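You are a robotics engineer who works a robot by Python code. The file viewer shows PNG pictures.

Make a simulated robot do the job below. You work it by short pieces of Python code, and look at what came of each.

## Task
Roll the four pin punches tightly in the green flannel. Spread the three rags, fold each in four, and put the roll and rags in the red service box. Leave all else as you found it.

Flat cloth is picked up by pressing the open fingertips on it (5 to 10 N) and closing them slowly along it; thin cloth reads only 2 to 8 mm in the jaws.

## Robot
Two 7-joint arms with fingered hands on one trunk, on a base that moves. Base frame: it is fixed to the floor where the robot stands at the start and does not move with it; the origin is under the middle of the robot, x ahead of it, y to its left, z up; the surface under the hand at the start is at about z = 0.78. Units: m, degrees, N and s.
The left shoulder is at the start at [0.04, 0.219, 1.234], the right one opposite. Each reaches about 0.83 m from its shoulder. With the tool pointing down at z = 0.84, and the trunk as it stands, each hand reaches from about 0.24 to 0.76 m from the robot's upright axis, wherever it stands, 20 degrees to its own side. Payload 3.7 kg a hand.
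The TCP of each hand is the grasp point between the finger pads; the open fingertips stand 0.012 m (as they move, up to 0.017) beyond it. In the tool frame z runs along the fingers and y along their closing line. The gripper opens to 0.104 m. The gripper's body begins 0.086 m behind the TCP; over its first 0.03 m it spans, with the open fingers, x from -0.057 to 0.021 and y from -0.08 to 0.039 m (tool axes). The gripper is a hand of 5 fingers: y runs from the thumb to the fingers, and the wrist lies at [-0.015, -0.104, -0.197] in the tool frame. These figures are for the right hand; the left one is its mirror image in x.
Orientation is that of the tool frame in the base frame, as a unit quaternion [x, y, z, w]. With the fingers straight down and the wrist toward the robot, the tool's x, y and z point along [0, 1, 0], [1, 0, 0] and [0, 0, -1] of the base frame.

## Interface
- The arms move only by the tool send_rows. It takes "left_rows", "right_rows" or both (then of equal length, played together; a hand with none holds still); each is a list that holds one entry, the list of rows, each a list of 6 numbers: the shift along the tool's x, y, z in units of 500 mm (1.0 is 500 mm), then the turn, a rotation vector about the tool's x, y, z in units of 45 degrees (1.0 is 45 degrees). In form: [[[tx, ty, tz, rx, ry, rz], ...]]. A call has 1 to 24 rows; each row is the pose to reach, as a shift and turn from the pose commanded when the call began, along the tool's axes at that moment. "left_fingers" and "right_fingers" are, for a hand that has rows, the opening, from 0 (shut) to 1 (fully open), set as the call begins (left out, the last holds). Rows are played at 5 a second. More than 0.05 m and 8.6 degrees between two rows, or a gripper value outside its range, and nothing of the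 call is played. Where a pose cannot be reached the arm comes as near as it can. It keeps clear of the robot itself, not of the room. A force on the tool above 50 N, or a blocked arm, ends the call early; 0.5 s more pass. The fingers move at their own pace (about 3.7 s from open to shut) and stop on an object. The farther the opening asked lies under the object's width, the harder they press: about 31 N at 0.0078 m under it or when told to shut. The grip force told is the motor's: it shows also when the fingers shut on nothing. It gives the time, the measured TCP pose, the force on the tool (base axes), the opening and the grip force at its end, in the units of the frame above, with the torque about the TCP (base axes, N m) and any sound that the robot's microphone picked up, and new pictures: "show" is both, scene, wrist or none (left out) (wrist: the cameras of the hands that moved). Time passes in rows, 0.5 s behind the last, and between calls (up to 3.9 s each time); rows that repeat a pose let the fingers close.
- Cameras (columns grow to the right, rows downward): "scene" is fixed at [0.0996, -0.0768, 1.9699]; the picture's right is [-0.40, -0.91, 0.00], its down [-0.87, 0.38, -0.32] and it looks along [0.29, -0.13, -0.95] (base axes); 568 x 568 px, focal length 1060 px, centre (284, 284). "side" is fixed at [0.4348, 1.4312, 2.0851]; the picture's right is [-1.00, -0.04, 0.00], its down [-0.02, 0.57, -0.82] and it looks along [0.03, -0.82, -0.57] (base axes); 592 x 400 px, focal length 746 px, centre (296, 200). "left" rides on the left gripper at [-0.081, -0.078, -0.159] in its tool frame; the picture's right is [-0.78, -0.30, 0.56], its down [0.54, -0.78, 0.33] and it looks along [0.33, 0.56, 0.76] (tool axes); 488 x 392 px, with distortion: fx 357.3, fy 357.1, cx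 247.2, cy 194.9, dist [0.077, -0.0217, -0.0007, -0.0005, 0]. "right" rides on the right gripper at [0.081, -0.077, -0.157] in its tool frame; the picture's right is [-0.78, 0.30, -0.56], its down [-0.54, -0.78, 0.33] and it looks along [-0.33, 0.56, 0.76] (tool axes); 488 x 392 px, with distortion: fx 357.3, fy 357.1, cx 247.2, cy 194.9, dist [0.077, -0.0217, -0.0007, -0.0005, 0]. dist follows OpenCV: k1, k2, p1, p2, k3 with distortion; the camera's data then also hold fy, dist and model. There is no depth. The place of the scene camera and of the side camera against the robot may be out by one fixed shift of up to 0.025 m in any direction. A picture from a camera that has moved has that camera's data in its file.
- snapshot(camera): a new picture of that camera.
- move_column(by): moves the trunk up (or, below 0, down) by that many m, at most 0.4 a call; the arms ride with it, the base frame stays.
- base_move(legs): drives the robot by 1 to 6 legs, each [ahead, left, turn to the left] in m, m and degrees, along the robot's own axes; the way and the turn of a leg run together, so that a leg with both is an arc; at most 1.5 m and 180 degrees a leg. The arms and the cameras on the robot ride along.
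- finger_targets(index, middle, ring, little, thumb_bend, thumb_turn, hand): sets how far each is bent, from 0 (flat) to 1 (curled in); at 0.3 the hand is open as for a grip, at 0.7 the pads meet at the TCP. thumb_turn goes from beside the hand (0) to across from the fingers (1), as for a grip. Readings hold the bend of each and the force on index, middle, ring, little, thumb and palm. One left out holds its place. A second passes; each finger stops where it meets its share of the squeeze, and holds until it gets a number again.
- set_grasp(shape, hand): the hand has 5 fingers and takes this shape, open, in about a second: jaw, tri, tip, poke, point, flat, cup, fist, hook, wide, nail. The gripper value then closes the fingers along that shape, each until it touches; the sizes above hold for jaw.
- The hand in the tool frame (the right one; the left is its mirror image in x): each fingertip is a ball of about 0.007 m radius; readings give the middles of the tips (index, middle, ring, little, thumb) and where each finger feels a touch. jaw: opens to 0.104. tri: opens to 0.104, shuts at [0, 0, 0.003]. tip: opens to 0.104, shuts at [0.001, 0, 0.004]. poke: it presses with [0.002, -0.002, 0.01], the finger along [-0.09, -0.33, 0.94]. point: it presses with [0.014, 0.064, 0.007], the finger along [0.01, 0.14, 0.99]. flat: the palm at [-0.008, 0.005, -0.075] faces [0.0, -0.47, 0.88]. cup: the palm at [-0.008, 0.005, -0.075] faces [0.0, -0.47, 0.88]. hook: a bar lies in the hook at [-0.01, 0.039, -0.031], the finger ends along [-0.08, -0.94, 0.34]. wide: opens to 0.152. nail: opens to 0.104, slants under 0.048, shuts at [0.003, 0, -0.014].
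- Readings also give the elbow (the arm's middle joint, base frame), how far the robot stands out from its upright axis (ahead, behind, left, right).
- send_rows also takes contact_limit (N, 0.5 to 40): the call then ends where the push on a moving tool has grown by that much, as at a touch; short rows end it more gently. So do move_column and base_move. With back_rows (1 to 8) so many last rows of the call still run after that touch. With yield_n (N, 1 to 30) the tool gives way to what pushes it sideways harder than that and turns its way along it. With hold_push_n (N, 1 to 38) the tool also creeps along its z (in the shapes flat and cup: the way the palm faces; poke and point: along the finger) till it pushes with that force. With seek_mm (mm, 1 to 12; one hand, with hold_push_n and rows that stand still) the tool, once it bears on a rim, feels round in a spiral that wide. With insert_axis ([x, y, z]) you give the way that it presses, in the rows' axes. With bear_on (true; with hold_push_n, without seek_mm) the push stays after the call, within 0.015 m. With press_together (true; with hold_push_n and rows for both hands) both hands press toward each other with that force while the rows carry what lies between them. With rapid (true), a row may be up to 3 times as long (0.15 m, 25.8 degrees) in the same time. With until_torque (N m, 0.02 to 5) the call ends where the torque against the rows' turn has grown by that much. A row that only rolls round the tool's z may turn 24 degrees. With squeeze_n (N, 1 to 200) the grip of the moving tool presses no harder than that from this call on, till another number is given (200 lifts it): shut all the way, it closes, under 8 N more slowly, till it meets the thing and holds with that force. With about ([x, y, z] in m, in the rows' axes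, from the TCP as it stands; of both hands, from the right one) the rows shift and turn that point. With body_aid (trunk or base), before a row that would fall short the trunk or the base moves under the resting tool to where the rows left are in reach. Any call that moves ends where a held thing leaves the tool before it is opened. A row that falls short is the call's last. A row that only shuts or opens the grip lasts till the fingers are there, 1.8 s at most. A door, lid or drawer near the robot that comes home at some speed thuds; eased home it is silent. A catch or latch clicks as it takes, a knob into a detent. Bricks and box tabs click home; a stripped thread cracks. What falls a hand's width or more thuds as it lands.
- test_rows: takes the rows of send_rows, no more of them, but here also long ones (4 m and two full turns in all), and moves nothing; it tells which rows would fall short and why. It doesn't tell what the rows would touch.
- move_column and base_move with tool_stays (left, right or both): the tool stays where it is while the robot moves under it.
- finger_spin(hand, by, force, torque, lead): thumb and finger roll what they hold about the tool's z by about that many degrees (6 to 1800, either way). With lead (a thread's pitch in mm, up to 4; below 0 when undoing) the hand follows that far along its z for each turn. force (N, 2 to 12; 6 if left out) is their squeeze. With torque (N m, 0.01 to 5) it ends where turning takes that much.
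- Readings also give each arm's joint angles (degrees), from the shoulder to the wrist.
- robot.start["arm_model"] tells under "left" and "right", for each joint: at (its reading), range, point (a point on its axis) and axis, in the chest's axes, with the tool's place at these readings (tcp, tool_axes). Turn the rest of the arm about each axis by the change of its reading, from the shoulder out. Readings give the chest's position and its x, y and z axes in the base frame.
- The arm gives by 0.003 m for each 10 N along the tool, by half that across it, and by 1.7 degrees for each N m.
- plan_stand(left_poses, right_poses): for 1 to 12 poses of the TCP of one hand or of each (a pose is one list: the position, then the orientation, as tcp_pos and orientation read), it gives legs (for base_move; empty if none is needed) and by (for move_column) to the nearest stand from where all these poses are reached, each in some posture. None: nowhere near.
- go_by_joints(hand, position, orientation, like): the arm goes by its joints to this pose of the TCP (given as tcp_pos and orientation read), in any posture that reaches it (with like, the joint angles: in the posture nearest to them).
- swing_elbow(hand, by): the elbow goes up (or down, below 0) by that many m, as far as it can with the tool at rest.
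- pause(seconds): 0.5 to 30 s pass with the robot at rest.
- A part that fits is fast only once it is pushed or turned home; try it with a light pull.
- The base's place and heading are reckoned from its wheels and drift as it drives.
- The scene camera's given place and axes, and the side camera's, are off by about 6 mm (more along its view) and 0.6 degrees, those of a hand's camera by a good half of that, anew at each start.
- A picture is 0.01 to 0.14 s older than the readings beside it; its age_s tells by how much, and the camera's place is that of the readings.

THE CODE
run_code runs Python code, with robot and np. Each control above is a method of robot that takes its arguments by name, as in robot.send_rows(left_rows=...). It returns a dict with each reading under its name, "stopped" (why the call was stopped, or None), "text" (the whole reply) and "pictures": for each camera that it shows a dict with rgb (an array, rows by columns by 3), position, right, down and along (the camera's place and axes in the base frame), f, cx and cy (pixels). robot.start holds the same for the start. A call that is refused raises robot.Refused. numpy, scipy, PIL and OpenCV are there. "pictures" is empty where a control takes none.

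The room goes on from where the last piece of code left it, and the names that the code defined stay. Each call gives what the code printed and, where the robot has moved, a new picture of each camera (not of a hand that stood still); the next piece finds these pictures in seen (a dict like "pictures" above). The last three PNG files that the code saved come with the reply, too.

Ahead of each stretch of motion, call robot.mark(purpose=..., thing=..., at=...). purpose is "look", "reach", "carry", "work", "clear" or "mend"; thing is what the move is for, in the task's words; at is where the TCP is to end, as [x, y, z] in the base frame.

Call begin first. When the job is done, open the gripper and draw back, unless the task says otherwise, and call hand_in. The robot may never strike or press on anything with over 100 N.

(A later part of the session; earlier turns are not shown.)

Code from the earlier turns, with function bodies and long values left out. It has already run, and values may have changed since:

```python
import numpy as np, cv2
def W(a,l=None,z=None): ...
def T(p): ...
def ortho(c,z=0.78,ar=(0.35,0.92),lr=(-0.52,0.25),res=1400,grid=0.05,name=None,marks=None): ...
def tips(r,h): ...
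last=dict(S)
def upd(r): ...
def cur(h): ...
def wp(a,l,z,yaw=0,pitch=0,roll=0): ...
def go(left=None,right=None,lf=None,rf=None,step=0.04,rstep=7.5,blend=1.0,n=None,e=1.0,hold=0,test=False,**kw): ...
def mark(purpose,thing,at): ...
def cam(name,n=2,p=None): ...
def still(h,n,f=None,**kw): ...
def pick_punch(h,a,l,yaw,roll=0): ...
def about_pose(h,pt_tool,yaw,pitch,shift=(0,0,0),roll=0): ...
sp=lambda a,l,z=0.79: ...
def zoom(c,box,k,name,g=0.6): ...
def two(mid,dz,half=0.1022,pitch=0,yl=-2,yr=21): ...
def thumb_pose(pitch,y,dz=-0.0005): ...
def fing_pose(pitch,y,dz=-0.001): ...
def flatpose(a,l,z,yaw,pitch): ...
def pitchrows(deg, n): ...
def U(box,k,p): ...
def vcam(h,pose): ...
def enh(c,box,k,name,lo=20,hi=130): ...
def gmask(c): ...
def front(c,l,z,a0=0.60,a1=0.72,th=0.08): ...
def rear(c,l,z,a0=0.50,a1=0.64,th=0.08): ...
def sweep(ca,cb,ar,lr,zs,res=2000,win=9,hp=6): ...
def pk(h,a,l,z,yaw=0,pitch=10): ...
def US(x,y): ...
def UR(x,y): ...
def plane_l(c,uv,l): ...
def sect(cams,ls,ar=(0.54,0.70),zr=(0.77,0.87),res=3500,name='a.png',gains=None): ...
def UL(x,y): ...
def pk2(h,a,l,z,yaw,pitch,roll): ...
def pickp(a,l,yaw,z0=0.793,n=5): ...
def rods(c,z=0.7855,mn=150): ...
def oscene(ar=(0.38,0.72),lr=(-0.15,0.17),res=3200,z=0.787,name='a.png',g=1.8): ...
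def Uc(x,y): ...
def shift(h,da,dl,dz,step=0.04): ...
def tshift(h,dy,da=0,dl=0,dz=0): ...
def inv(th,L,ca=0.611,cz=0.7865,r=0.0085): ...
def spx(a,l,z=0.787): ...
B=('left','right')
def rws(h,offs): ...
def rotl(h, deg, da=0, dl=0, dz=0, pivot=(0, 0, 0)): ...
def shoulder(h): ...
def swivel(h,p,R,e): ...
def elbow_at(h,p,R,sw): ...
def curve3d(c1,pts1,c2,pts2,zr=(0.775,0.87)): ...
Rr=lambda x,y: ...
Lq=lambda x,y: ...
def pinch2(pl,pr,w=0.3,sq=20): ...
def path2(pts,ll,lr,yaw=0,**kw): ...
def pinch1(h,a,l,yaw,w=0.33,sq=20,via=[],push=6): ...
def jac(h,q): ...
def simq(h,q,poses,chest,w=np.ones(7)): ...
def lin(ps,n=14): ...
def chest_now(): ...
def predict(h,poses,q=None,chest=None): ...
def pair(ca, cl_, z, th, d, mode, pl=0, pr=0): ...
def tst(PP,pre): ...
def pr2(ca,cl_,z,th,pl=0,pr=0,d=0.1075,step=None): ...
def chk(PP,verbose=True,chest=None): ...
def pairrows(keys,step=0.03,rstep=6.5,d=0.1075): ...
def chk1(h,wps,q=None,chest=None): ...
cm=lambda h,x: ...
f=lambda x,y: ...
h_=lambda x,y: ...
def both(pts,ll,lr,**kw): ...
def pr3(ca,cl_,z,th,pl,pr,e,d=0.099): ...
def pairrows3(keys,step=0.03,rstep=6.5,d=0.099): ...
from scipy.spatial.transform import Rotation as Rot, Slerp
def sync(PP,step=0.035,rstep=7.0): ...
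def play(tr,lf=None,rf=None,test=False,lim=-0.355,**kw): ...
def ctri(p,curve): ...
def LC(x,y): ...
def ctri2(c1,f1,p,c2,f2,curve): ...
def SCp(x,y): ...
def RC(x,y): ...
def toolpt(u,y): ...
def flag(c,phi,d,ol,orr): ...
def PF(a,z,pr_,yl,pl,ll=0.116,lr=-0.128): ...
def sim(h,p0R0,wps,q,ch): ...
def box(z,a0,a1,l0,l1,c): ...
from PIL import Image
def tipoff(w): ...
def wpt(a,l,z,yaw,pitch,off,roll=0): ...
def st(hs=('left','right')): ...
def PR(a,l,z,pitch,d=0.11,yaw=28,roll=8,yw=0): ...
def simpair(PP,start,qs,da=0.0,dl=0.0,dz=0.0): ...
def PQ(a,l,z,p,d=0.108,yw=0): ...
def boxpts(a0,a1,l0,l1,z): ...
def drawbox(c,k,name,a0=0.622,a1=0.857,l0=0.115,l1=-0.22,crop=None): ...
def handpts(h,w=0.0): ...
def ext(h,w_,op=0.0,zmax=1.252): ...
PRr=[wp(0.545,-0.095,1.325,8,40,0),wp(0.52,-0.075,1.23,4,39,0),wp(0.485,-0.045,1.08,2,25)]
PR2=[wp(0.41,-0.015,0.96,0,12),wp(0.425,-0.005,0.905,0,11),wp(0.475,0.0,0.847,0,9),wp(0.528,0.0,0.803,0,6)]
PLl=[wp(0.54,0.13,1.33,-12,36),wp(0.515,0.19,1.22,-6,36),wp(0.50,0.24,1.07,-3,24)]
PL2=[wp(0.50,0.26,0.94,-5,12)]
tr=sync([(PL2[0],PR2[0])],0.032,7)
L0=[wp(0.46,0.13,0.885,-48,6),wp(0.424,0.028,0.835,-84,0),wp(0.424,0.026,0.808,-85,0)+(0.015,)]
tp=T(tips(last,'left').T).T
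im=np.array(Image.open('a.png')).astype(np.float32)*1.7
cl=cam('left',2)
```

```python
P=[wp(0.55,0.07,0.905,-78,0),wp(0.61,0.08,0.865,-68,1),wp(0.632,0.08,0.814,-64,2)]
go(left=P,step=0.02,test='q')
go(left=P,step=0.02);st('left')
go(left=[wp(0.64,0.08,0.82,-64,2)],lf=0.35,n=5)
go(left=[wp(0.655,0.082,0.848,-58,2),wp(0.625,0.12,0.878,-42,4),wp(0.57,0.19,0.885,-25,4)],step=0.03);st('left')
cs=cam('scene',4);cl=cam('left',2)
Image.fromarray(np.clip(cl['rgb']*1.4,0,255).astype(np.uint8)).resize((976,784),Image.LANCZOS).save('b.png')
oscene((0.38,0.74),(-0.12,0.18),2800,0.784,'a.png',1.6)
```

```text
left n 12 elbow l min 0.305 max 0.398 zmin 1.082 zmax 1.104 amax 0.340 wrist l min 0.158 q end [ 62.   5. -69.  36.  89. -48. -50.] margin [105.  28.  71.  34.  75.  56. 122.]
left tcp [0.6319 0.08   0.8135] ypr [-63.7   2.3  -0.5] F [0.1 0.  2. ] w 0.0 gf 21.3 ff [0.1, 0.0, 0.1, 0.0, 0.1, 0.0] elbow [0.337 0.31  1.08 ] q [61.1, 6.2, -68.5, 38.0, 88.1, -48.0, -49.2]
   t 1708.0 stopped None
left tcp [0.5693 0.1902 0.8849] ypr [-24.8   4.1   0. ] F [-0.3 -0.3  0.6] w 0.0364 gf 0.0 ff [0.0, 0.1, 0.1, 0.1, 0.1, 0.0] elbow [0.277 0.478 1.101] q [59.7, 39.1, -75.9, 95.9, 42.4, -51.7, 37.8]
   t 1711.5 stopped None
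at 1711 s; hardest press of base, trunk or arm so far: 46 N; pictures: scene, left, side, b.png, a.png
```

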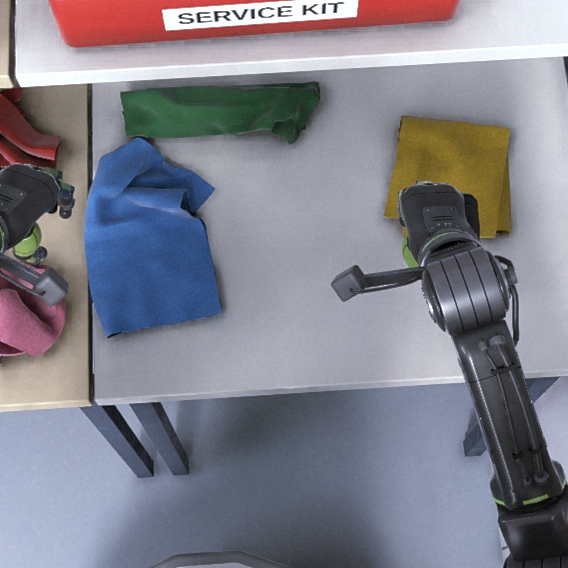

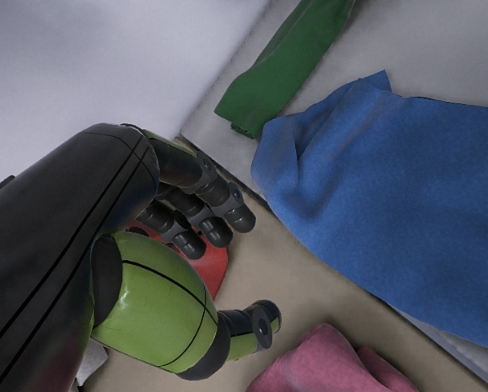

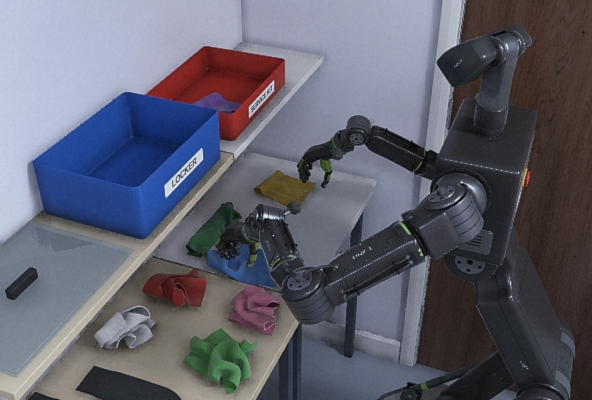

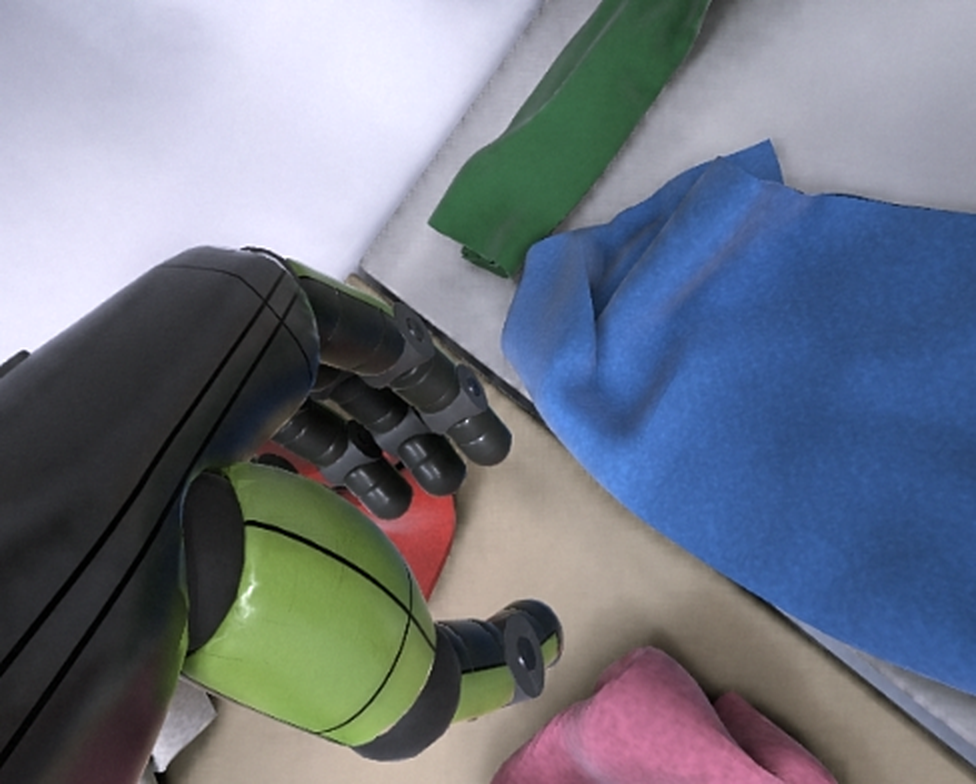

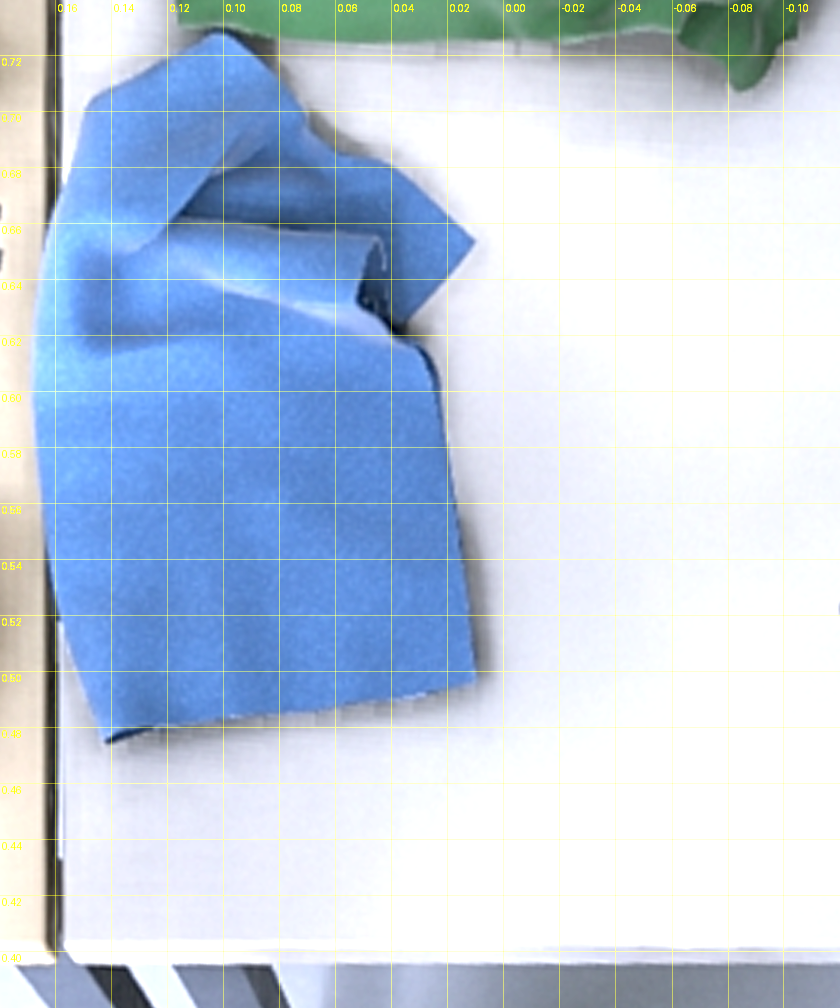

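```python
A=[(wp(0.53,0.16,0.86,-22,6),wp(0.60,-0.06,0.862,8,3,4)),(wp(0.497,0.127,0.822,-20,6),wp(0.654,0.028,0.828,12,3,6)),(wp(0.496,0.126,0.7985,-20,6),wp(0.656,0.029,0.796,12,3,6))]
tr=sync(A,0.028,6);play(tr,test='q')
tr=sync(A[:2],0.03,6);play(tr,lf=0.0,rf=0.0);st()
cr=cam('right',3)
tp=list(T(tips(last,'right').T).T)+list(T(tips(last,'left').T).T)
ortho(cr,0.782,(0.56,0.74),(-0.04,0.18),4000,0.02,'a.png',marks=tp);
```

```text
left n 12 elbow l min 0.442 max 0.477 zmin 1.029 zmax 1.097 amax 0.279 wrist l min 0.183 q end [ 45.  31. -79. 100.  14. -57.  59.] margin [111.  54.  68.  41. 123.  56. 113.]
right n 12 elbow l min -0.282 max -0.135 zmin 0.955 zmax 0.993 amax 0.278 wrist l min -0.204 q end [ 39.  -0. -26.  56.  14. -52.  13.] margin [ 81.  23. 121.  37. 145.  38. 155.]
left tcp [0.4975 0.1272 0.8215] ypr [-20.    5.7  -0.1] F [0.  0.  0.7] w 0.0 gf 3.3 ff [0.0, 0.0, 0.0, 0.1, 0.0, 0.0] elbow [0.257 0.447 1.038] q [46.3, 32.5, -77.3, 104.0, 16.7, -60.0, 58.2]
right tcp [0.6547 0.0279 0.8286] ypr [12.   3.1  6. ] F [0.1 0.5 0.6] w 0.0 gf 2.6 ff [0.0, 0.1, 0.1, 0.1, 0.1, 0.1] elbow [ 0.288 -0.168  1.003] q [42.2, 6.3, -36.2, 63.7, 19.7, -56.9, 21.6]
   t 1714.7 stopped None
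at 1715 s; hardest press of base, trunk or arm so far: 46 N; pictures: scene, right, left, side, a.png
```

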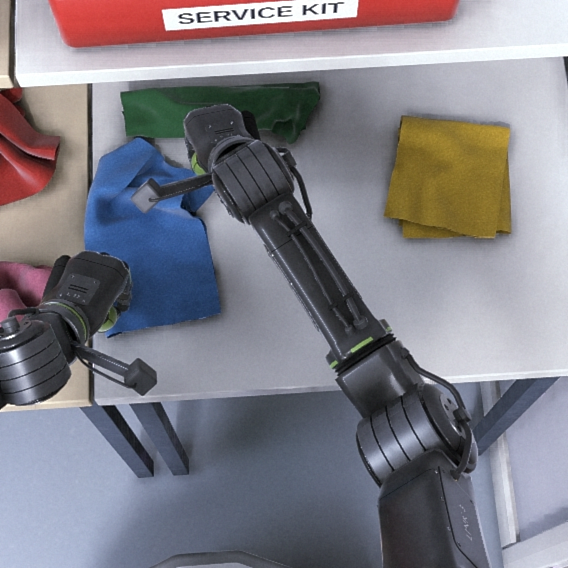

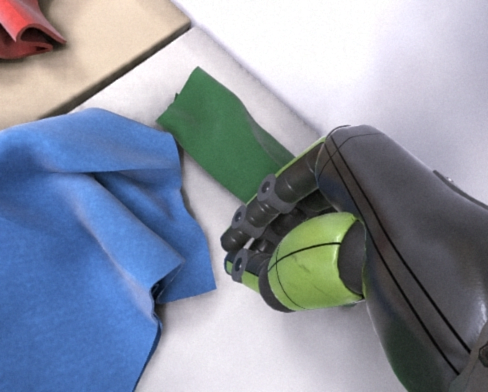

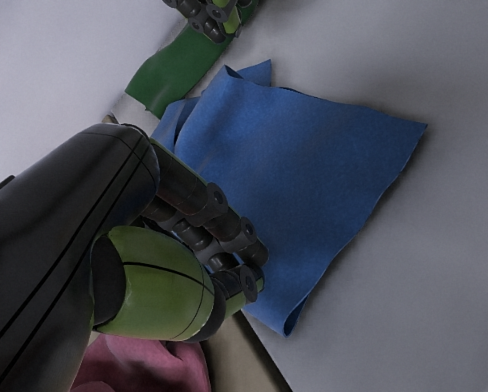

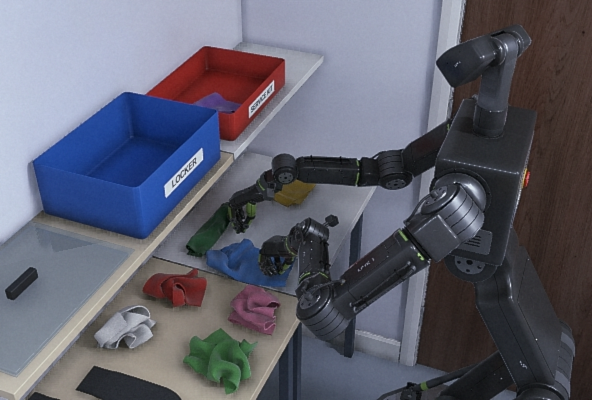

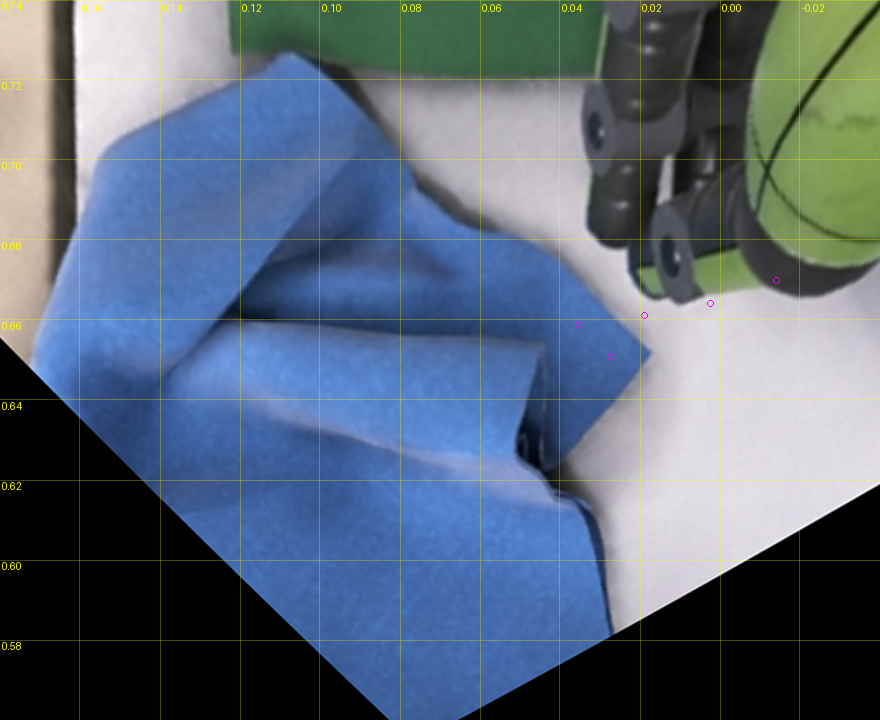

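```python
A=[(wp(0.496,0.124,0.7975,-20,4),wp(0.656,0.033,0.7935,12,3,-2))]
play(sync(A,0.012,5));still(B,5,None,hold_push_n=4);st()
zl,zr=T(cur('left')[0])[2],T(cur('right')[0])[2]
A=[(wp(0.455,0.10,zl,-20,4),wp(0.664,0.008,zr,10,3,-2)),(wp(0.432,0.08,zl,-20,4),wp(0.676,-0.022,zr,8,3,-2))]
play(sync(A,0.011,5),hold_push_n=4);st()
cs=cam('scene',3);cr=cam('right',2);cl=cam('left',2)
Image.fromarray(np.hstack([np.clip(cl['rgb']*1.4,0,255).astype(np.uint8),cr['rgb']])).resize((1464,588),Image.LANCZOS).save('b.png')
oscene((0.38,0.74),(-0.12,0.18),2800,0.784,'a.png',1.6)
```

```text
left tcp [0.4957 0.124  0.7948] ypr [-19.7   4.3  -0.1] F [ 0.1 -0.5  1.4] w 0.0 gf 21.2 ff [0.1, 0.0, 0.1, 0.1, 0.0, 0.0] elbow [0.254 0.436 1.028] q [44.5, 30.5, -77.9, 99.6, 15.6, -57.8, 57.9]
right tcp [0.6558 0.033  0.7889] ypr [12.1  3.1 -1.8] F [ 0.  -0.4  4. ] w 0.0 gf 22.0 ff [0.0, 0.0, 0.0, 0.0, 0.0, 0.1] elbow [ 0.289 -0.145  1.003] q [42.4, 2.3, -40.1, 55.5, 9.7, -52.6, 24.9]
   t 1717.6 stopped None
left tcp [0.4325 0.0796 0.794 ] ypr [-20.4   3.9   0.3] F [1.2 0.2 4.5] w 0.0 gf 21.0 ff [0.1, 0.0, 0.0, 0.1, 0.1, 0.0] elbow [0.241 0.414 1.001] q [39.0, 26.1, -79.6, 107.4, 7.0, -68.3, 62.6]
right tcp [ 0.6756 -0.0218  0.7887] ypr [ 8.   3.1 -2. ] F [-0.7  1.4  3.4] w 0.0 gf 22.1 ff [0.0, 0.0, 0.0, 0.1, 0.0, 0.0] elbow [ 0.293 -0.166  1.009] q [43.7, 5.8, -37.3, 52.9, 11.7, -51.0, 23.5]
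   t 1719.9 stopped None
at 1720 s; hardest press of base, trunk or arm so far: 46 N; pictures: scene, right, left, side, b.png, a.png
```

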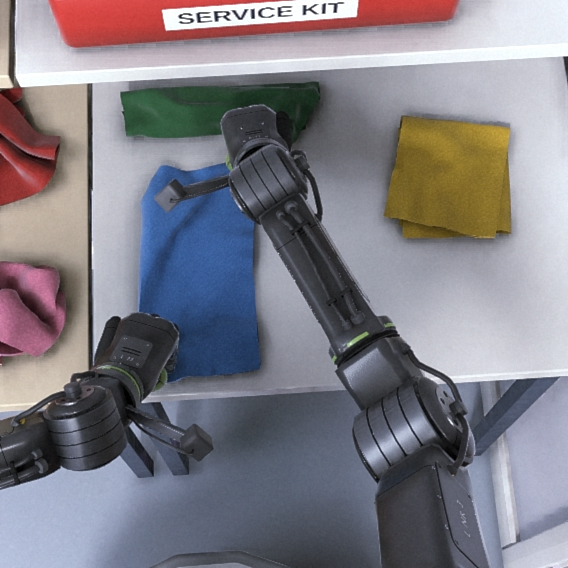

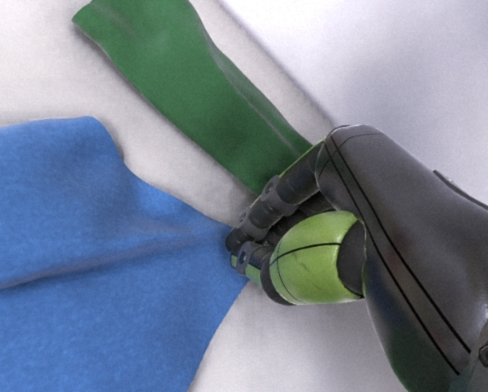

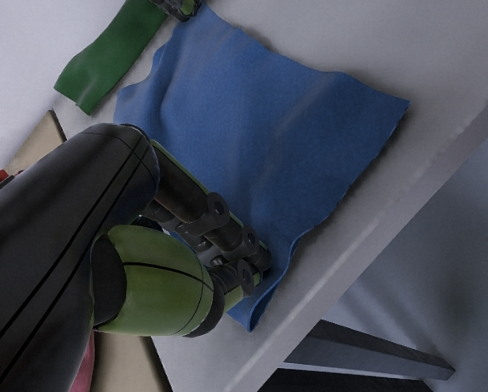

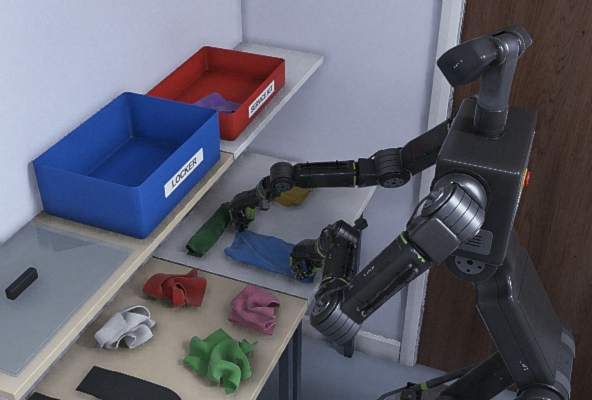

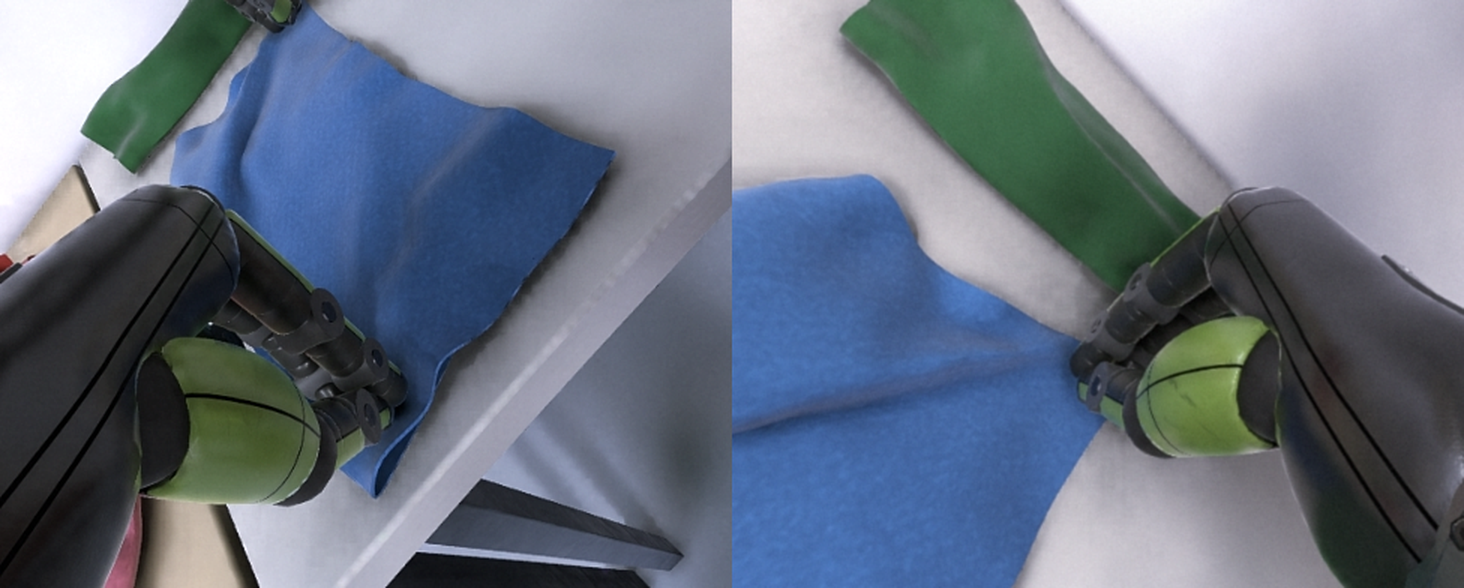

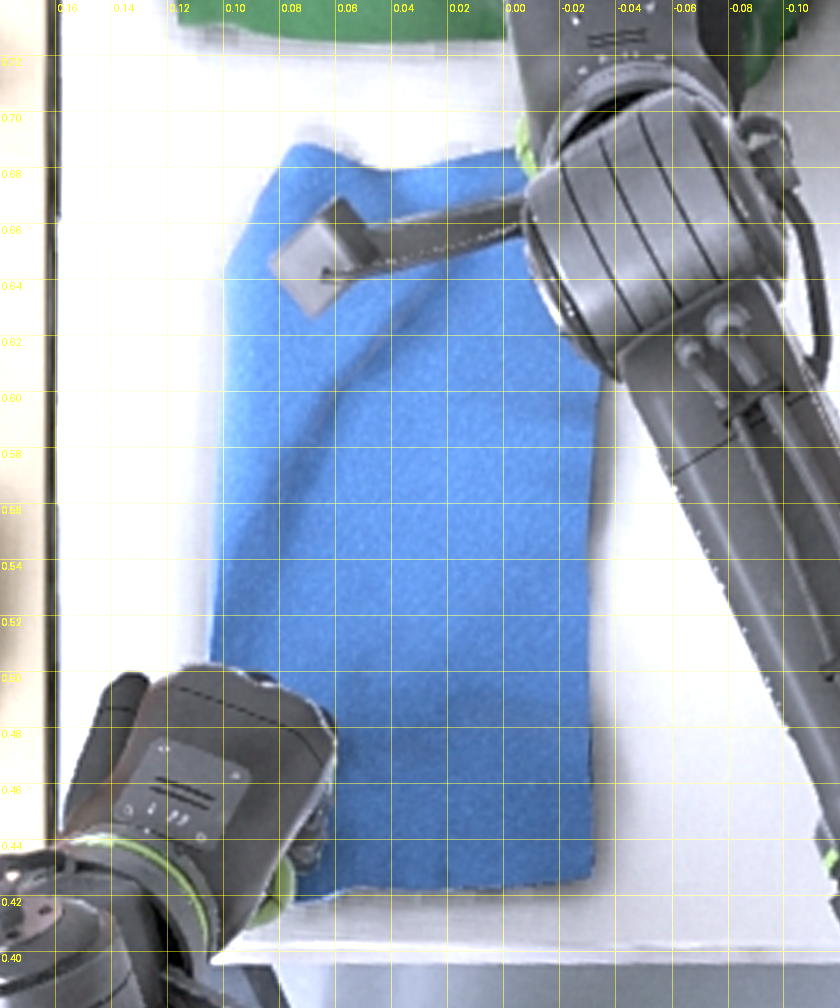

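```python
YW,RO=9,14
mark('reach','blue rag, both ends of its middle line',[0.558,-0.017,0.792])
A=[(wp(0.436,0.082,0.815,-20,4),wp(0.676,-0.022,0.812,8,3,0))]
play(sync(A,0.012,5))
A=[(wp(0.47,0.11,0.84,-16,3,-8),wp(0.63,-0.045,0.842,9,2,8)),PQ(0.556,0.035,0.835,2,0.122)]
tr=sync(A,0.022,5);play(tr,test='q');play(tr,lf=0.6,rf=0.6);st()
cs=cam('scene',3);cr=cam('right',3);cl=cam('left',3)
tp=list(T(tips(last,'right').T).T)+list(T(tips(last,'left').T).T);print(np.array(tp).round(4))
ortho(cr,0.782,(0.48,0.74),(-0.08,0.14),3400,0.02,'a.png',marks=tp);
ortho(cl,0.782,(0.48,0.74),(-0.08,0.14),3400,0.02,'b.png',marks=tp);
im=np.array(Image.open('b.png')).astype(np.float32)*1.6;Image.fromarray(np.clip(im,0,255).astype(np.uint8)).save('b.png')
oscene((0.38,0.74),(-0.12,0.18),2800,0.784,'c.png',1.6)
```

```text
left n 8 elbow l min 0.408 max 0.443 zmin 1.009 zmax 1.032 amax 0.279 wrist l min 0.145 q end [ 48.  24. -68.  89.  29. -56.  59.] margin [107.  47.  70.  35. 135.  46. 110.]
right n 8 elbow l min -0.243 max -0.181 zmin 0.959 zmax 1.007 amax 0.290 wrist l min -0.104 q end [ 24.  20. -29.  94.  25. -64.  27.] margin [ 90.  32. 112.  50. 138.  51. 145.]
left tcp [0.556  0.0968 0.8372] ypr [ -9.    2.  -13.6] F [-0.1  0.2  0.8] w 0.0608 gf 0.0 ff [0.1, 0.0, 0.0, 0.0, 0.0, 0.0] elbow [0.277 0.409 1.033] q [47.6, 24.8, -68.2, 89.7, 28.4, -56.0, 58.8]
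right tcp [ 0.5559 -0.0249  0.8346] ypr [ 8.8  2.2 13.8] F [0.1 0.5 0.5] w 0.0624 gf 0.1 ff [0.0, 0.0, 0.0, 0.0, 0.0, 0.0] elbow [ 0.203 -0.243  0.957] q [23.7, 19.3, -28.9, 94.7, 24.6, -64.8, 26.9]
   t 1724.0 stopped None
[[ 0.593  -0.0121  0.834 ]
 [ 0.5939 -0.0282  0.829 ]
 [ 0.5994 -0.0458  0.8298]
 [ 0.6029 -0.0619  0.8382]
 [ 0.5175 -0.0297  0.8301]
 [ 0.593   0.0838  0.8364]
 [ 0.5964  0.1002  0.8319]
 [ 0.5987  0.1168  0.8326]
 [ 0.6036  0.1338  0.8411]
 [ 0.5169  0.1027  0.8333]]
at 1724 s; hardest press of base, trunk or arm so far: 46 N; pictures: scene, right, left, side, a.png, b.png, c.png
```

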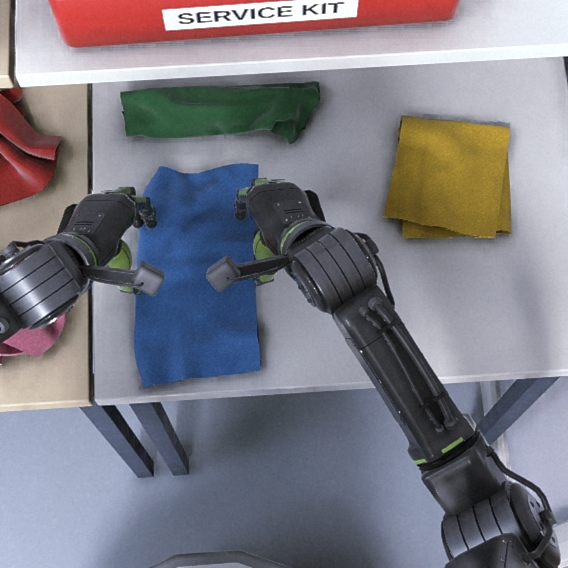

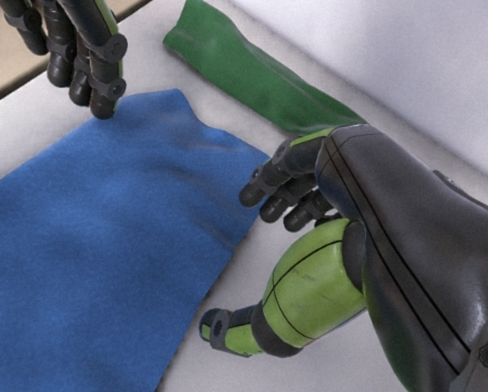

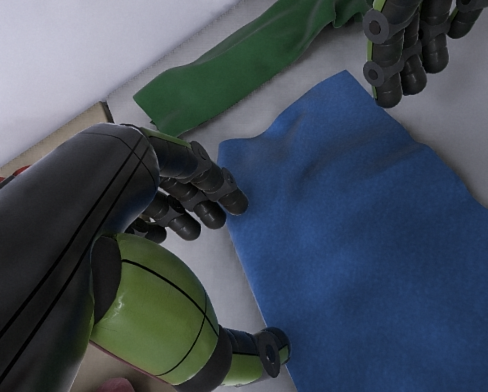

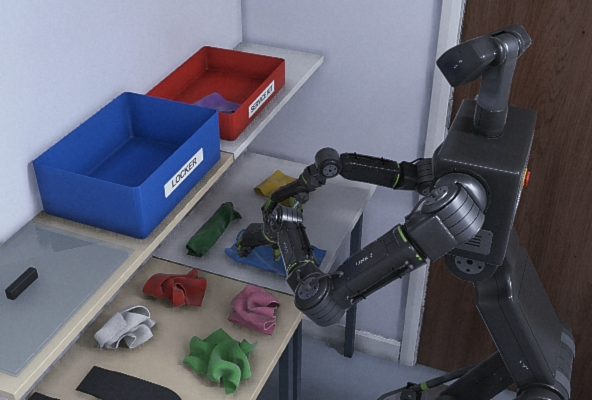

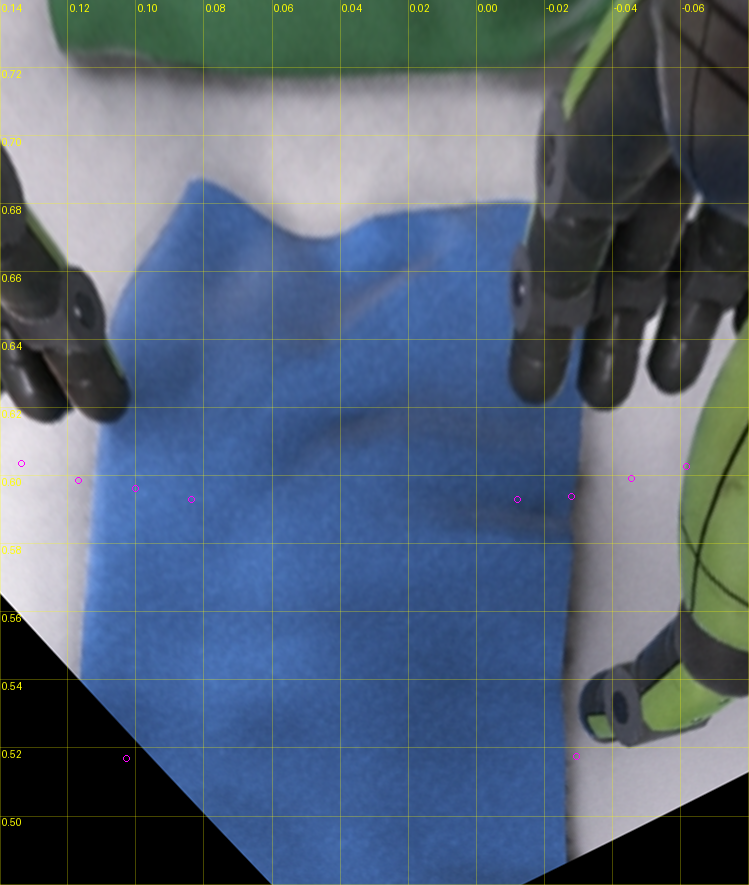

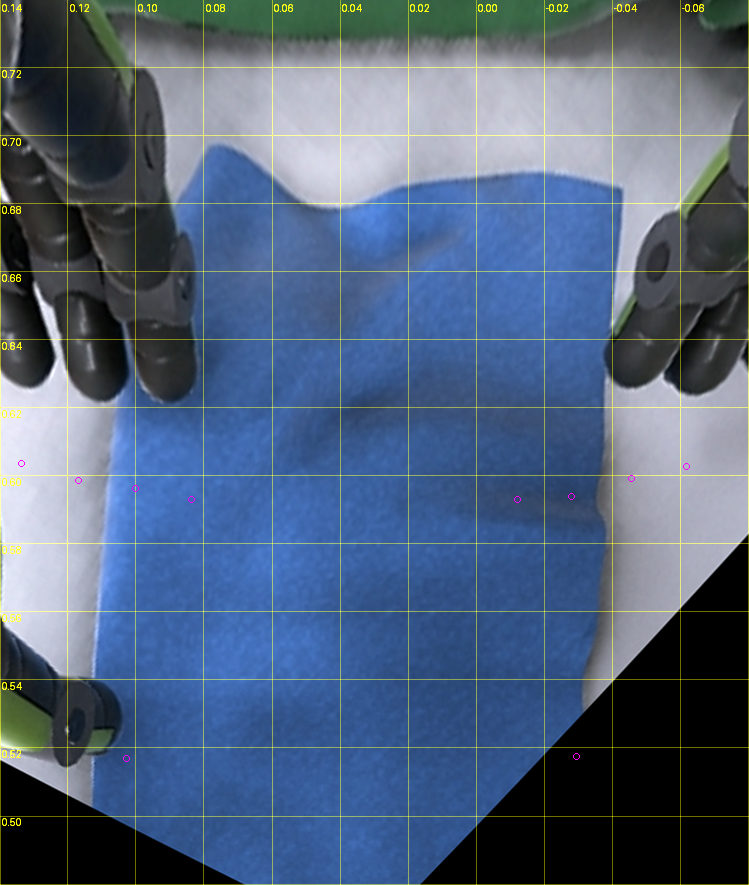

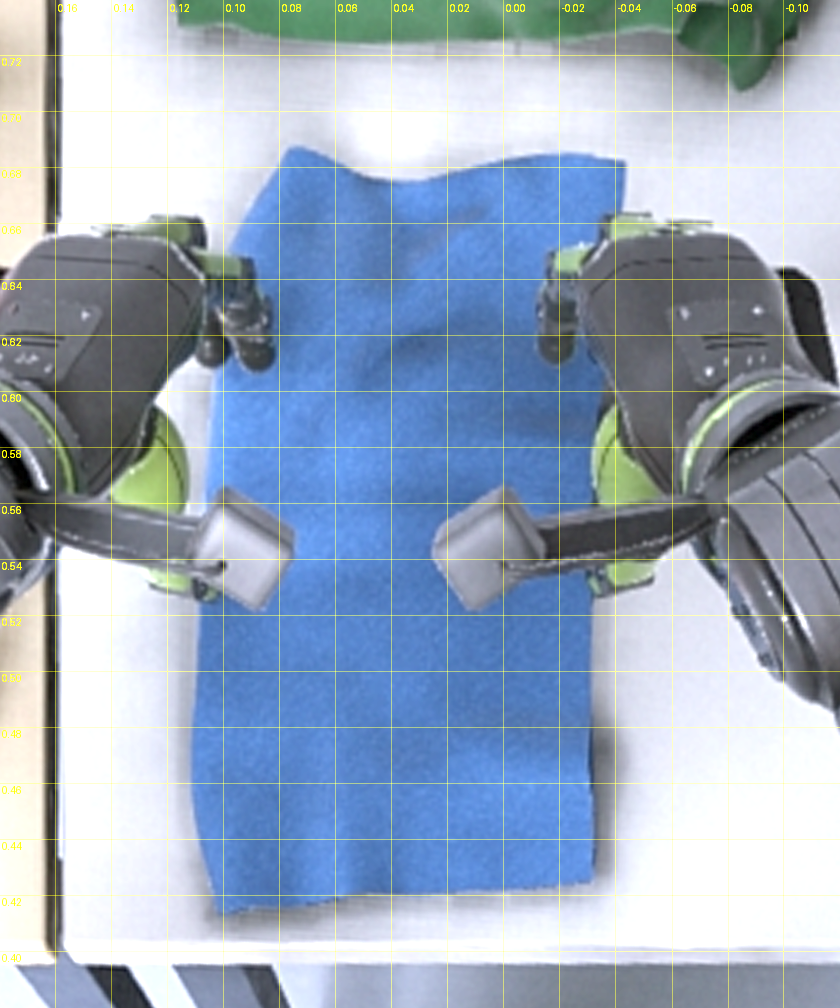

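```python
def M2(p,zl,zr,ll=0.092,lr=-0.0115,al=0.553,ar=0.555):
    q=PQ(0,0,0,p);return ((W(al,ll,zl),q[0][1]),(W(ar,lr,zr),q[1][1]))
play(sync([M2(2.8,0.815,0.812),M2(2.8,0.7995,0.7955)],0.013,5));st()
still(B,6,None,hold_push_n=6);st()
zl,zr=T(cur('left')[0])[2],T(cur('right')[0])[2];print(zl,zr)
```

```text
left tcp [0.5524 0.0921 0.8004] ypr [ -9.2   2.9 -13.5] F [-0.3 -0.1  1.1] w 0.0608 gf 0.0 ff [0.1, 0.0, 0.0, 0.0, 0.1, 0.0] elbow [0.267 0.4   1.017] q [44.0, 23.0, -68.8, 85.5, 23.6, -51.1, 59.6]
right tcp [ 0.5546 -0.0111  0.7959] ypr [ 9.4  2.6 13.6] F [0.1 0.6 0.5] w 0.0624 gf 0.0 ff [0.1, 0.1, 0.1, 0.0, 0.1, 0.0] elbow [ 0.195 -0.23   0.949] q [21.9, 17.0, -30.6, 89.2, 21.9, -58.1, 25.9]
   t 1725.4 stopped None
left tcp [0.553  0.0906 0.7966] ypr [ -9.    2.7 -13.6] F [-0.8  0.9  7. ] w 0.0642 gf 0.0 ff [0.2, 0.0, 0.0, 0.0, 0.0, 0.0] elbow [0.267 0.396 1.015] q [44.0, 22.4, -68.9, 84.1, 23.9, -50.5, 59.1]
right tcp [ 0.5553 -0.0099  0.7922] ypr [ 9.5  2.6 13.7] F [ 0.1 -0.4  5.8] w 0.0624 gf 0.0 ff [0.0, 0.1, 0.1, 0.0, 0.0, 0.1] elbow [ 0.196 -0.228  0.949] q [22.2, 16.6, -30.8, 87.9, 22.0, -57.5, 25.6]
   t 1727.1 stopped None
0.7966 0.7922
at 1727 s; hardest press of base, trunk or arm so far: 46 N; pictures: scene, right, left, side
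```

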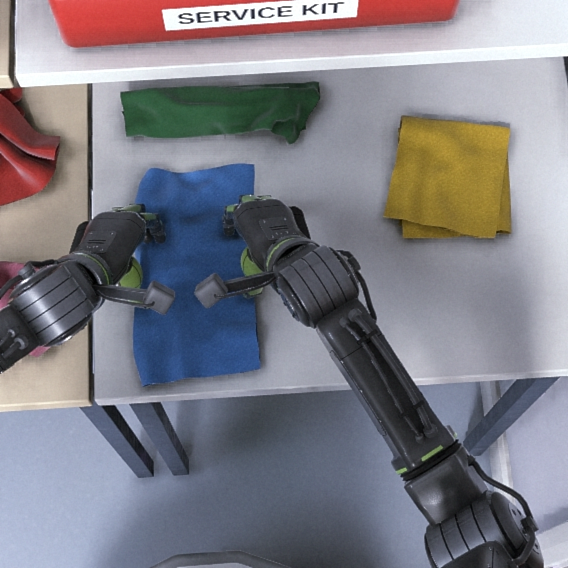

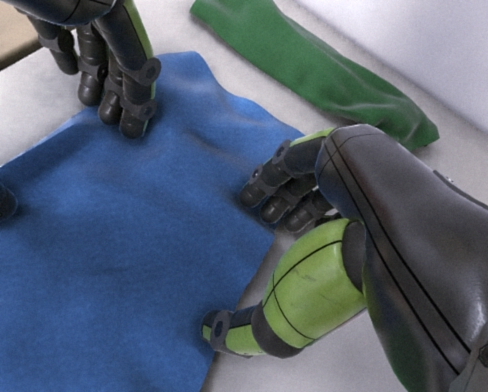

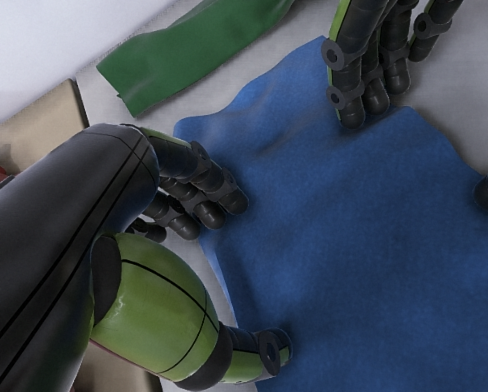

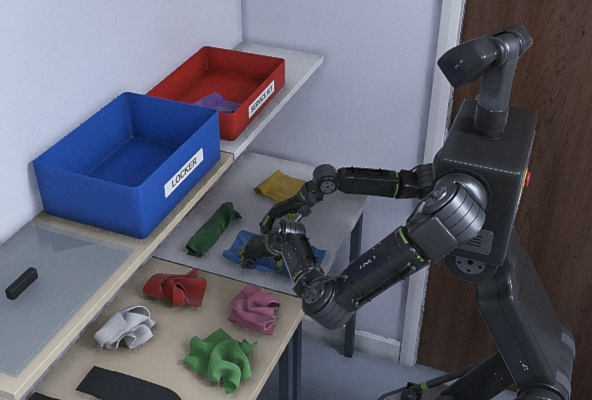

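```python
for h in B: print(h,T(np.array(last[h+'_torque'])).round(3))
sch=[2.8,2.9,3.1,3.3,3.6,4.0,4.5,5.2,6.1,7.2,8,8,8,8]
rows={}
for k,h in enumerate(B):
    R0=PQ(0,0,0,2.8)[k][1];rr=[]
    for p in sch:
        rv=Rot.from_matrix(R0.T@PQ(0,0,0,p)[k][1]).as_rotvec(degrees=True)/45
        rr.append([0,0,0]+[float(x) for x in rv])
    rows[h+'_rows']=[rr];rows[h+'_fingers']=0.0
upd(robot.send_rows(**rows,hold_push_n=6,squeeze_n=22));st()
cs=cam('scene',2);cr=cam('right',2);cl=cam('left',2)
Image.fromarray(np.hstack([np.clip(cl['rgb']*1.4,0,255).astype(np.uint8),cr['rgb']])).resize((1464,588),Image.LANCZOS).save('b.png')
oscene((0.38,0.74),(-0.12,0.18),2800,0.784,'c.png',1.6)
```

```text
left [ 0.091  0.3   -0.03 ]
right [-0.182  0.231 -0.02 ]
left tcp [0.5524 0.0891 0.797 ] ypr [ -9.1   8.1 -12.9] F [-1.2 -0.5  6.9] w 0.0 gf 22.1 ff [0.0, 0.2, 0.1, 0.0, 0.0, 0.1] elbow [0.255 0.399 1.005] q [40.8, 22.9, -68.1, 86.6, 14.8, -48.4, 62.6]
right tcp [ 0.5553 -0.0091  0.7927] ypr [ 9.5  7.6 12.9] F [0.8 1.3 5.6] w 0.0 gf 22.2 ff [0.0, 0.1, 0.0, 0.1, 0.0, 0.0] elbow [ 0.181 -0.23   0.943] q [19.1, 17.0, -30.6, 90.2, 18.1, -52.3, 26.2]
   t 1732.8 stopped None
at 1733 s; hardest press of base, trunk or arm so far: 46 N; pictures: scene, right, left, side, b.png, c.png
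```

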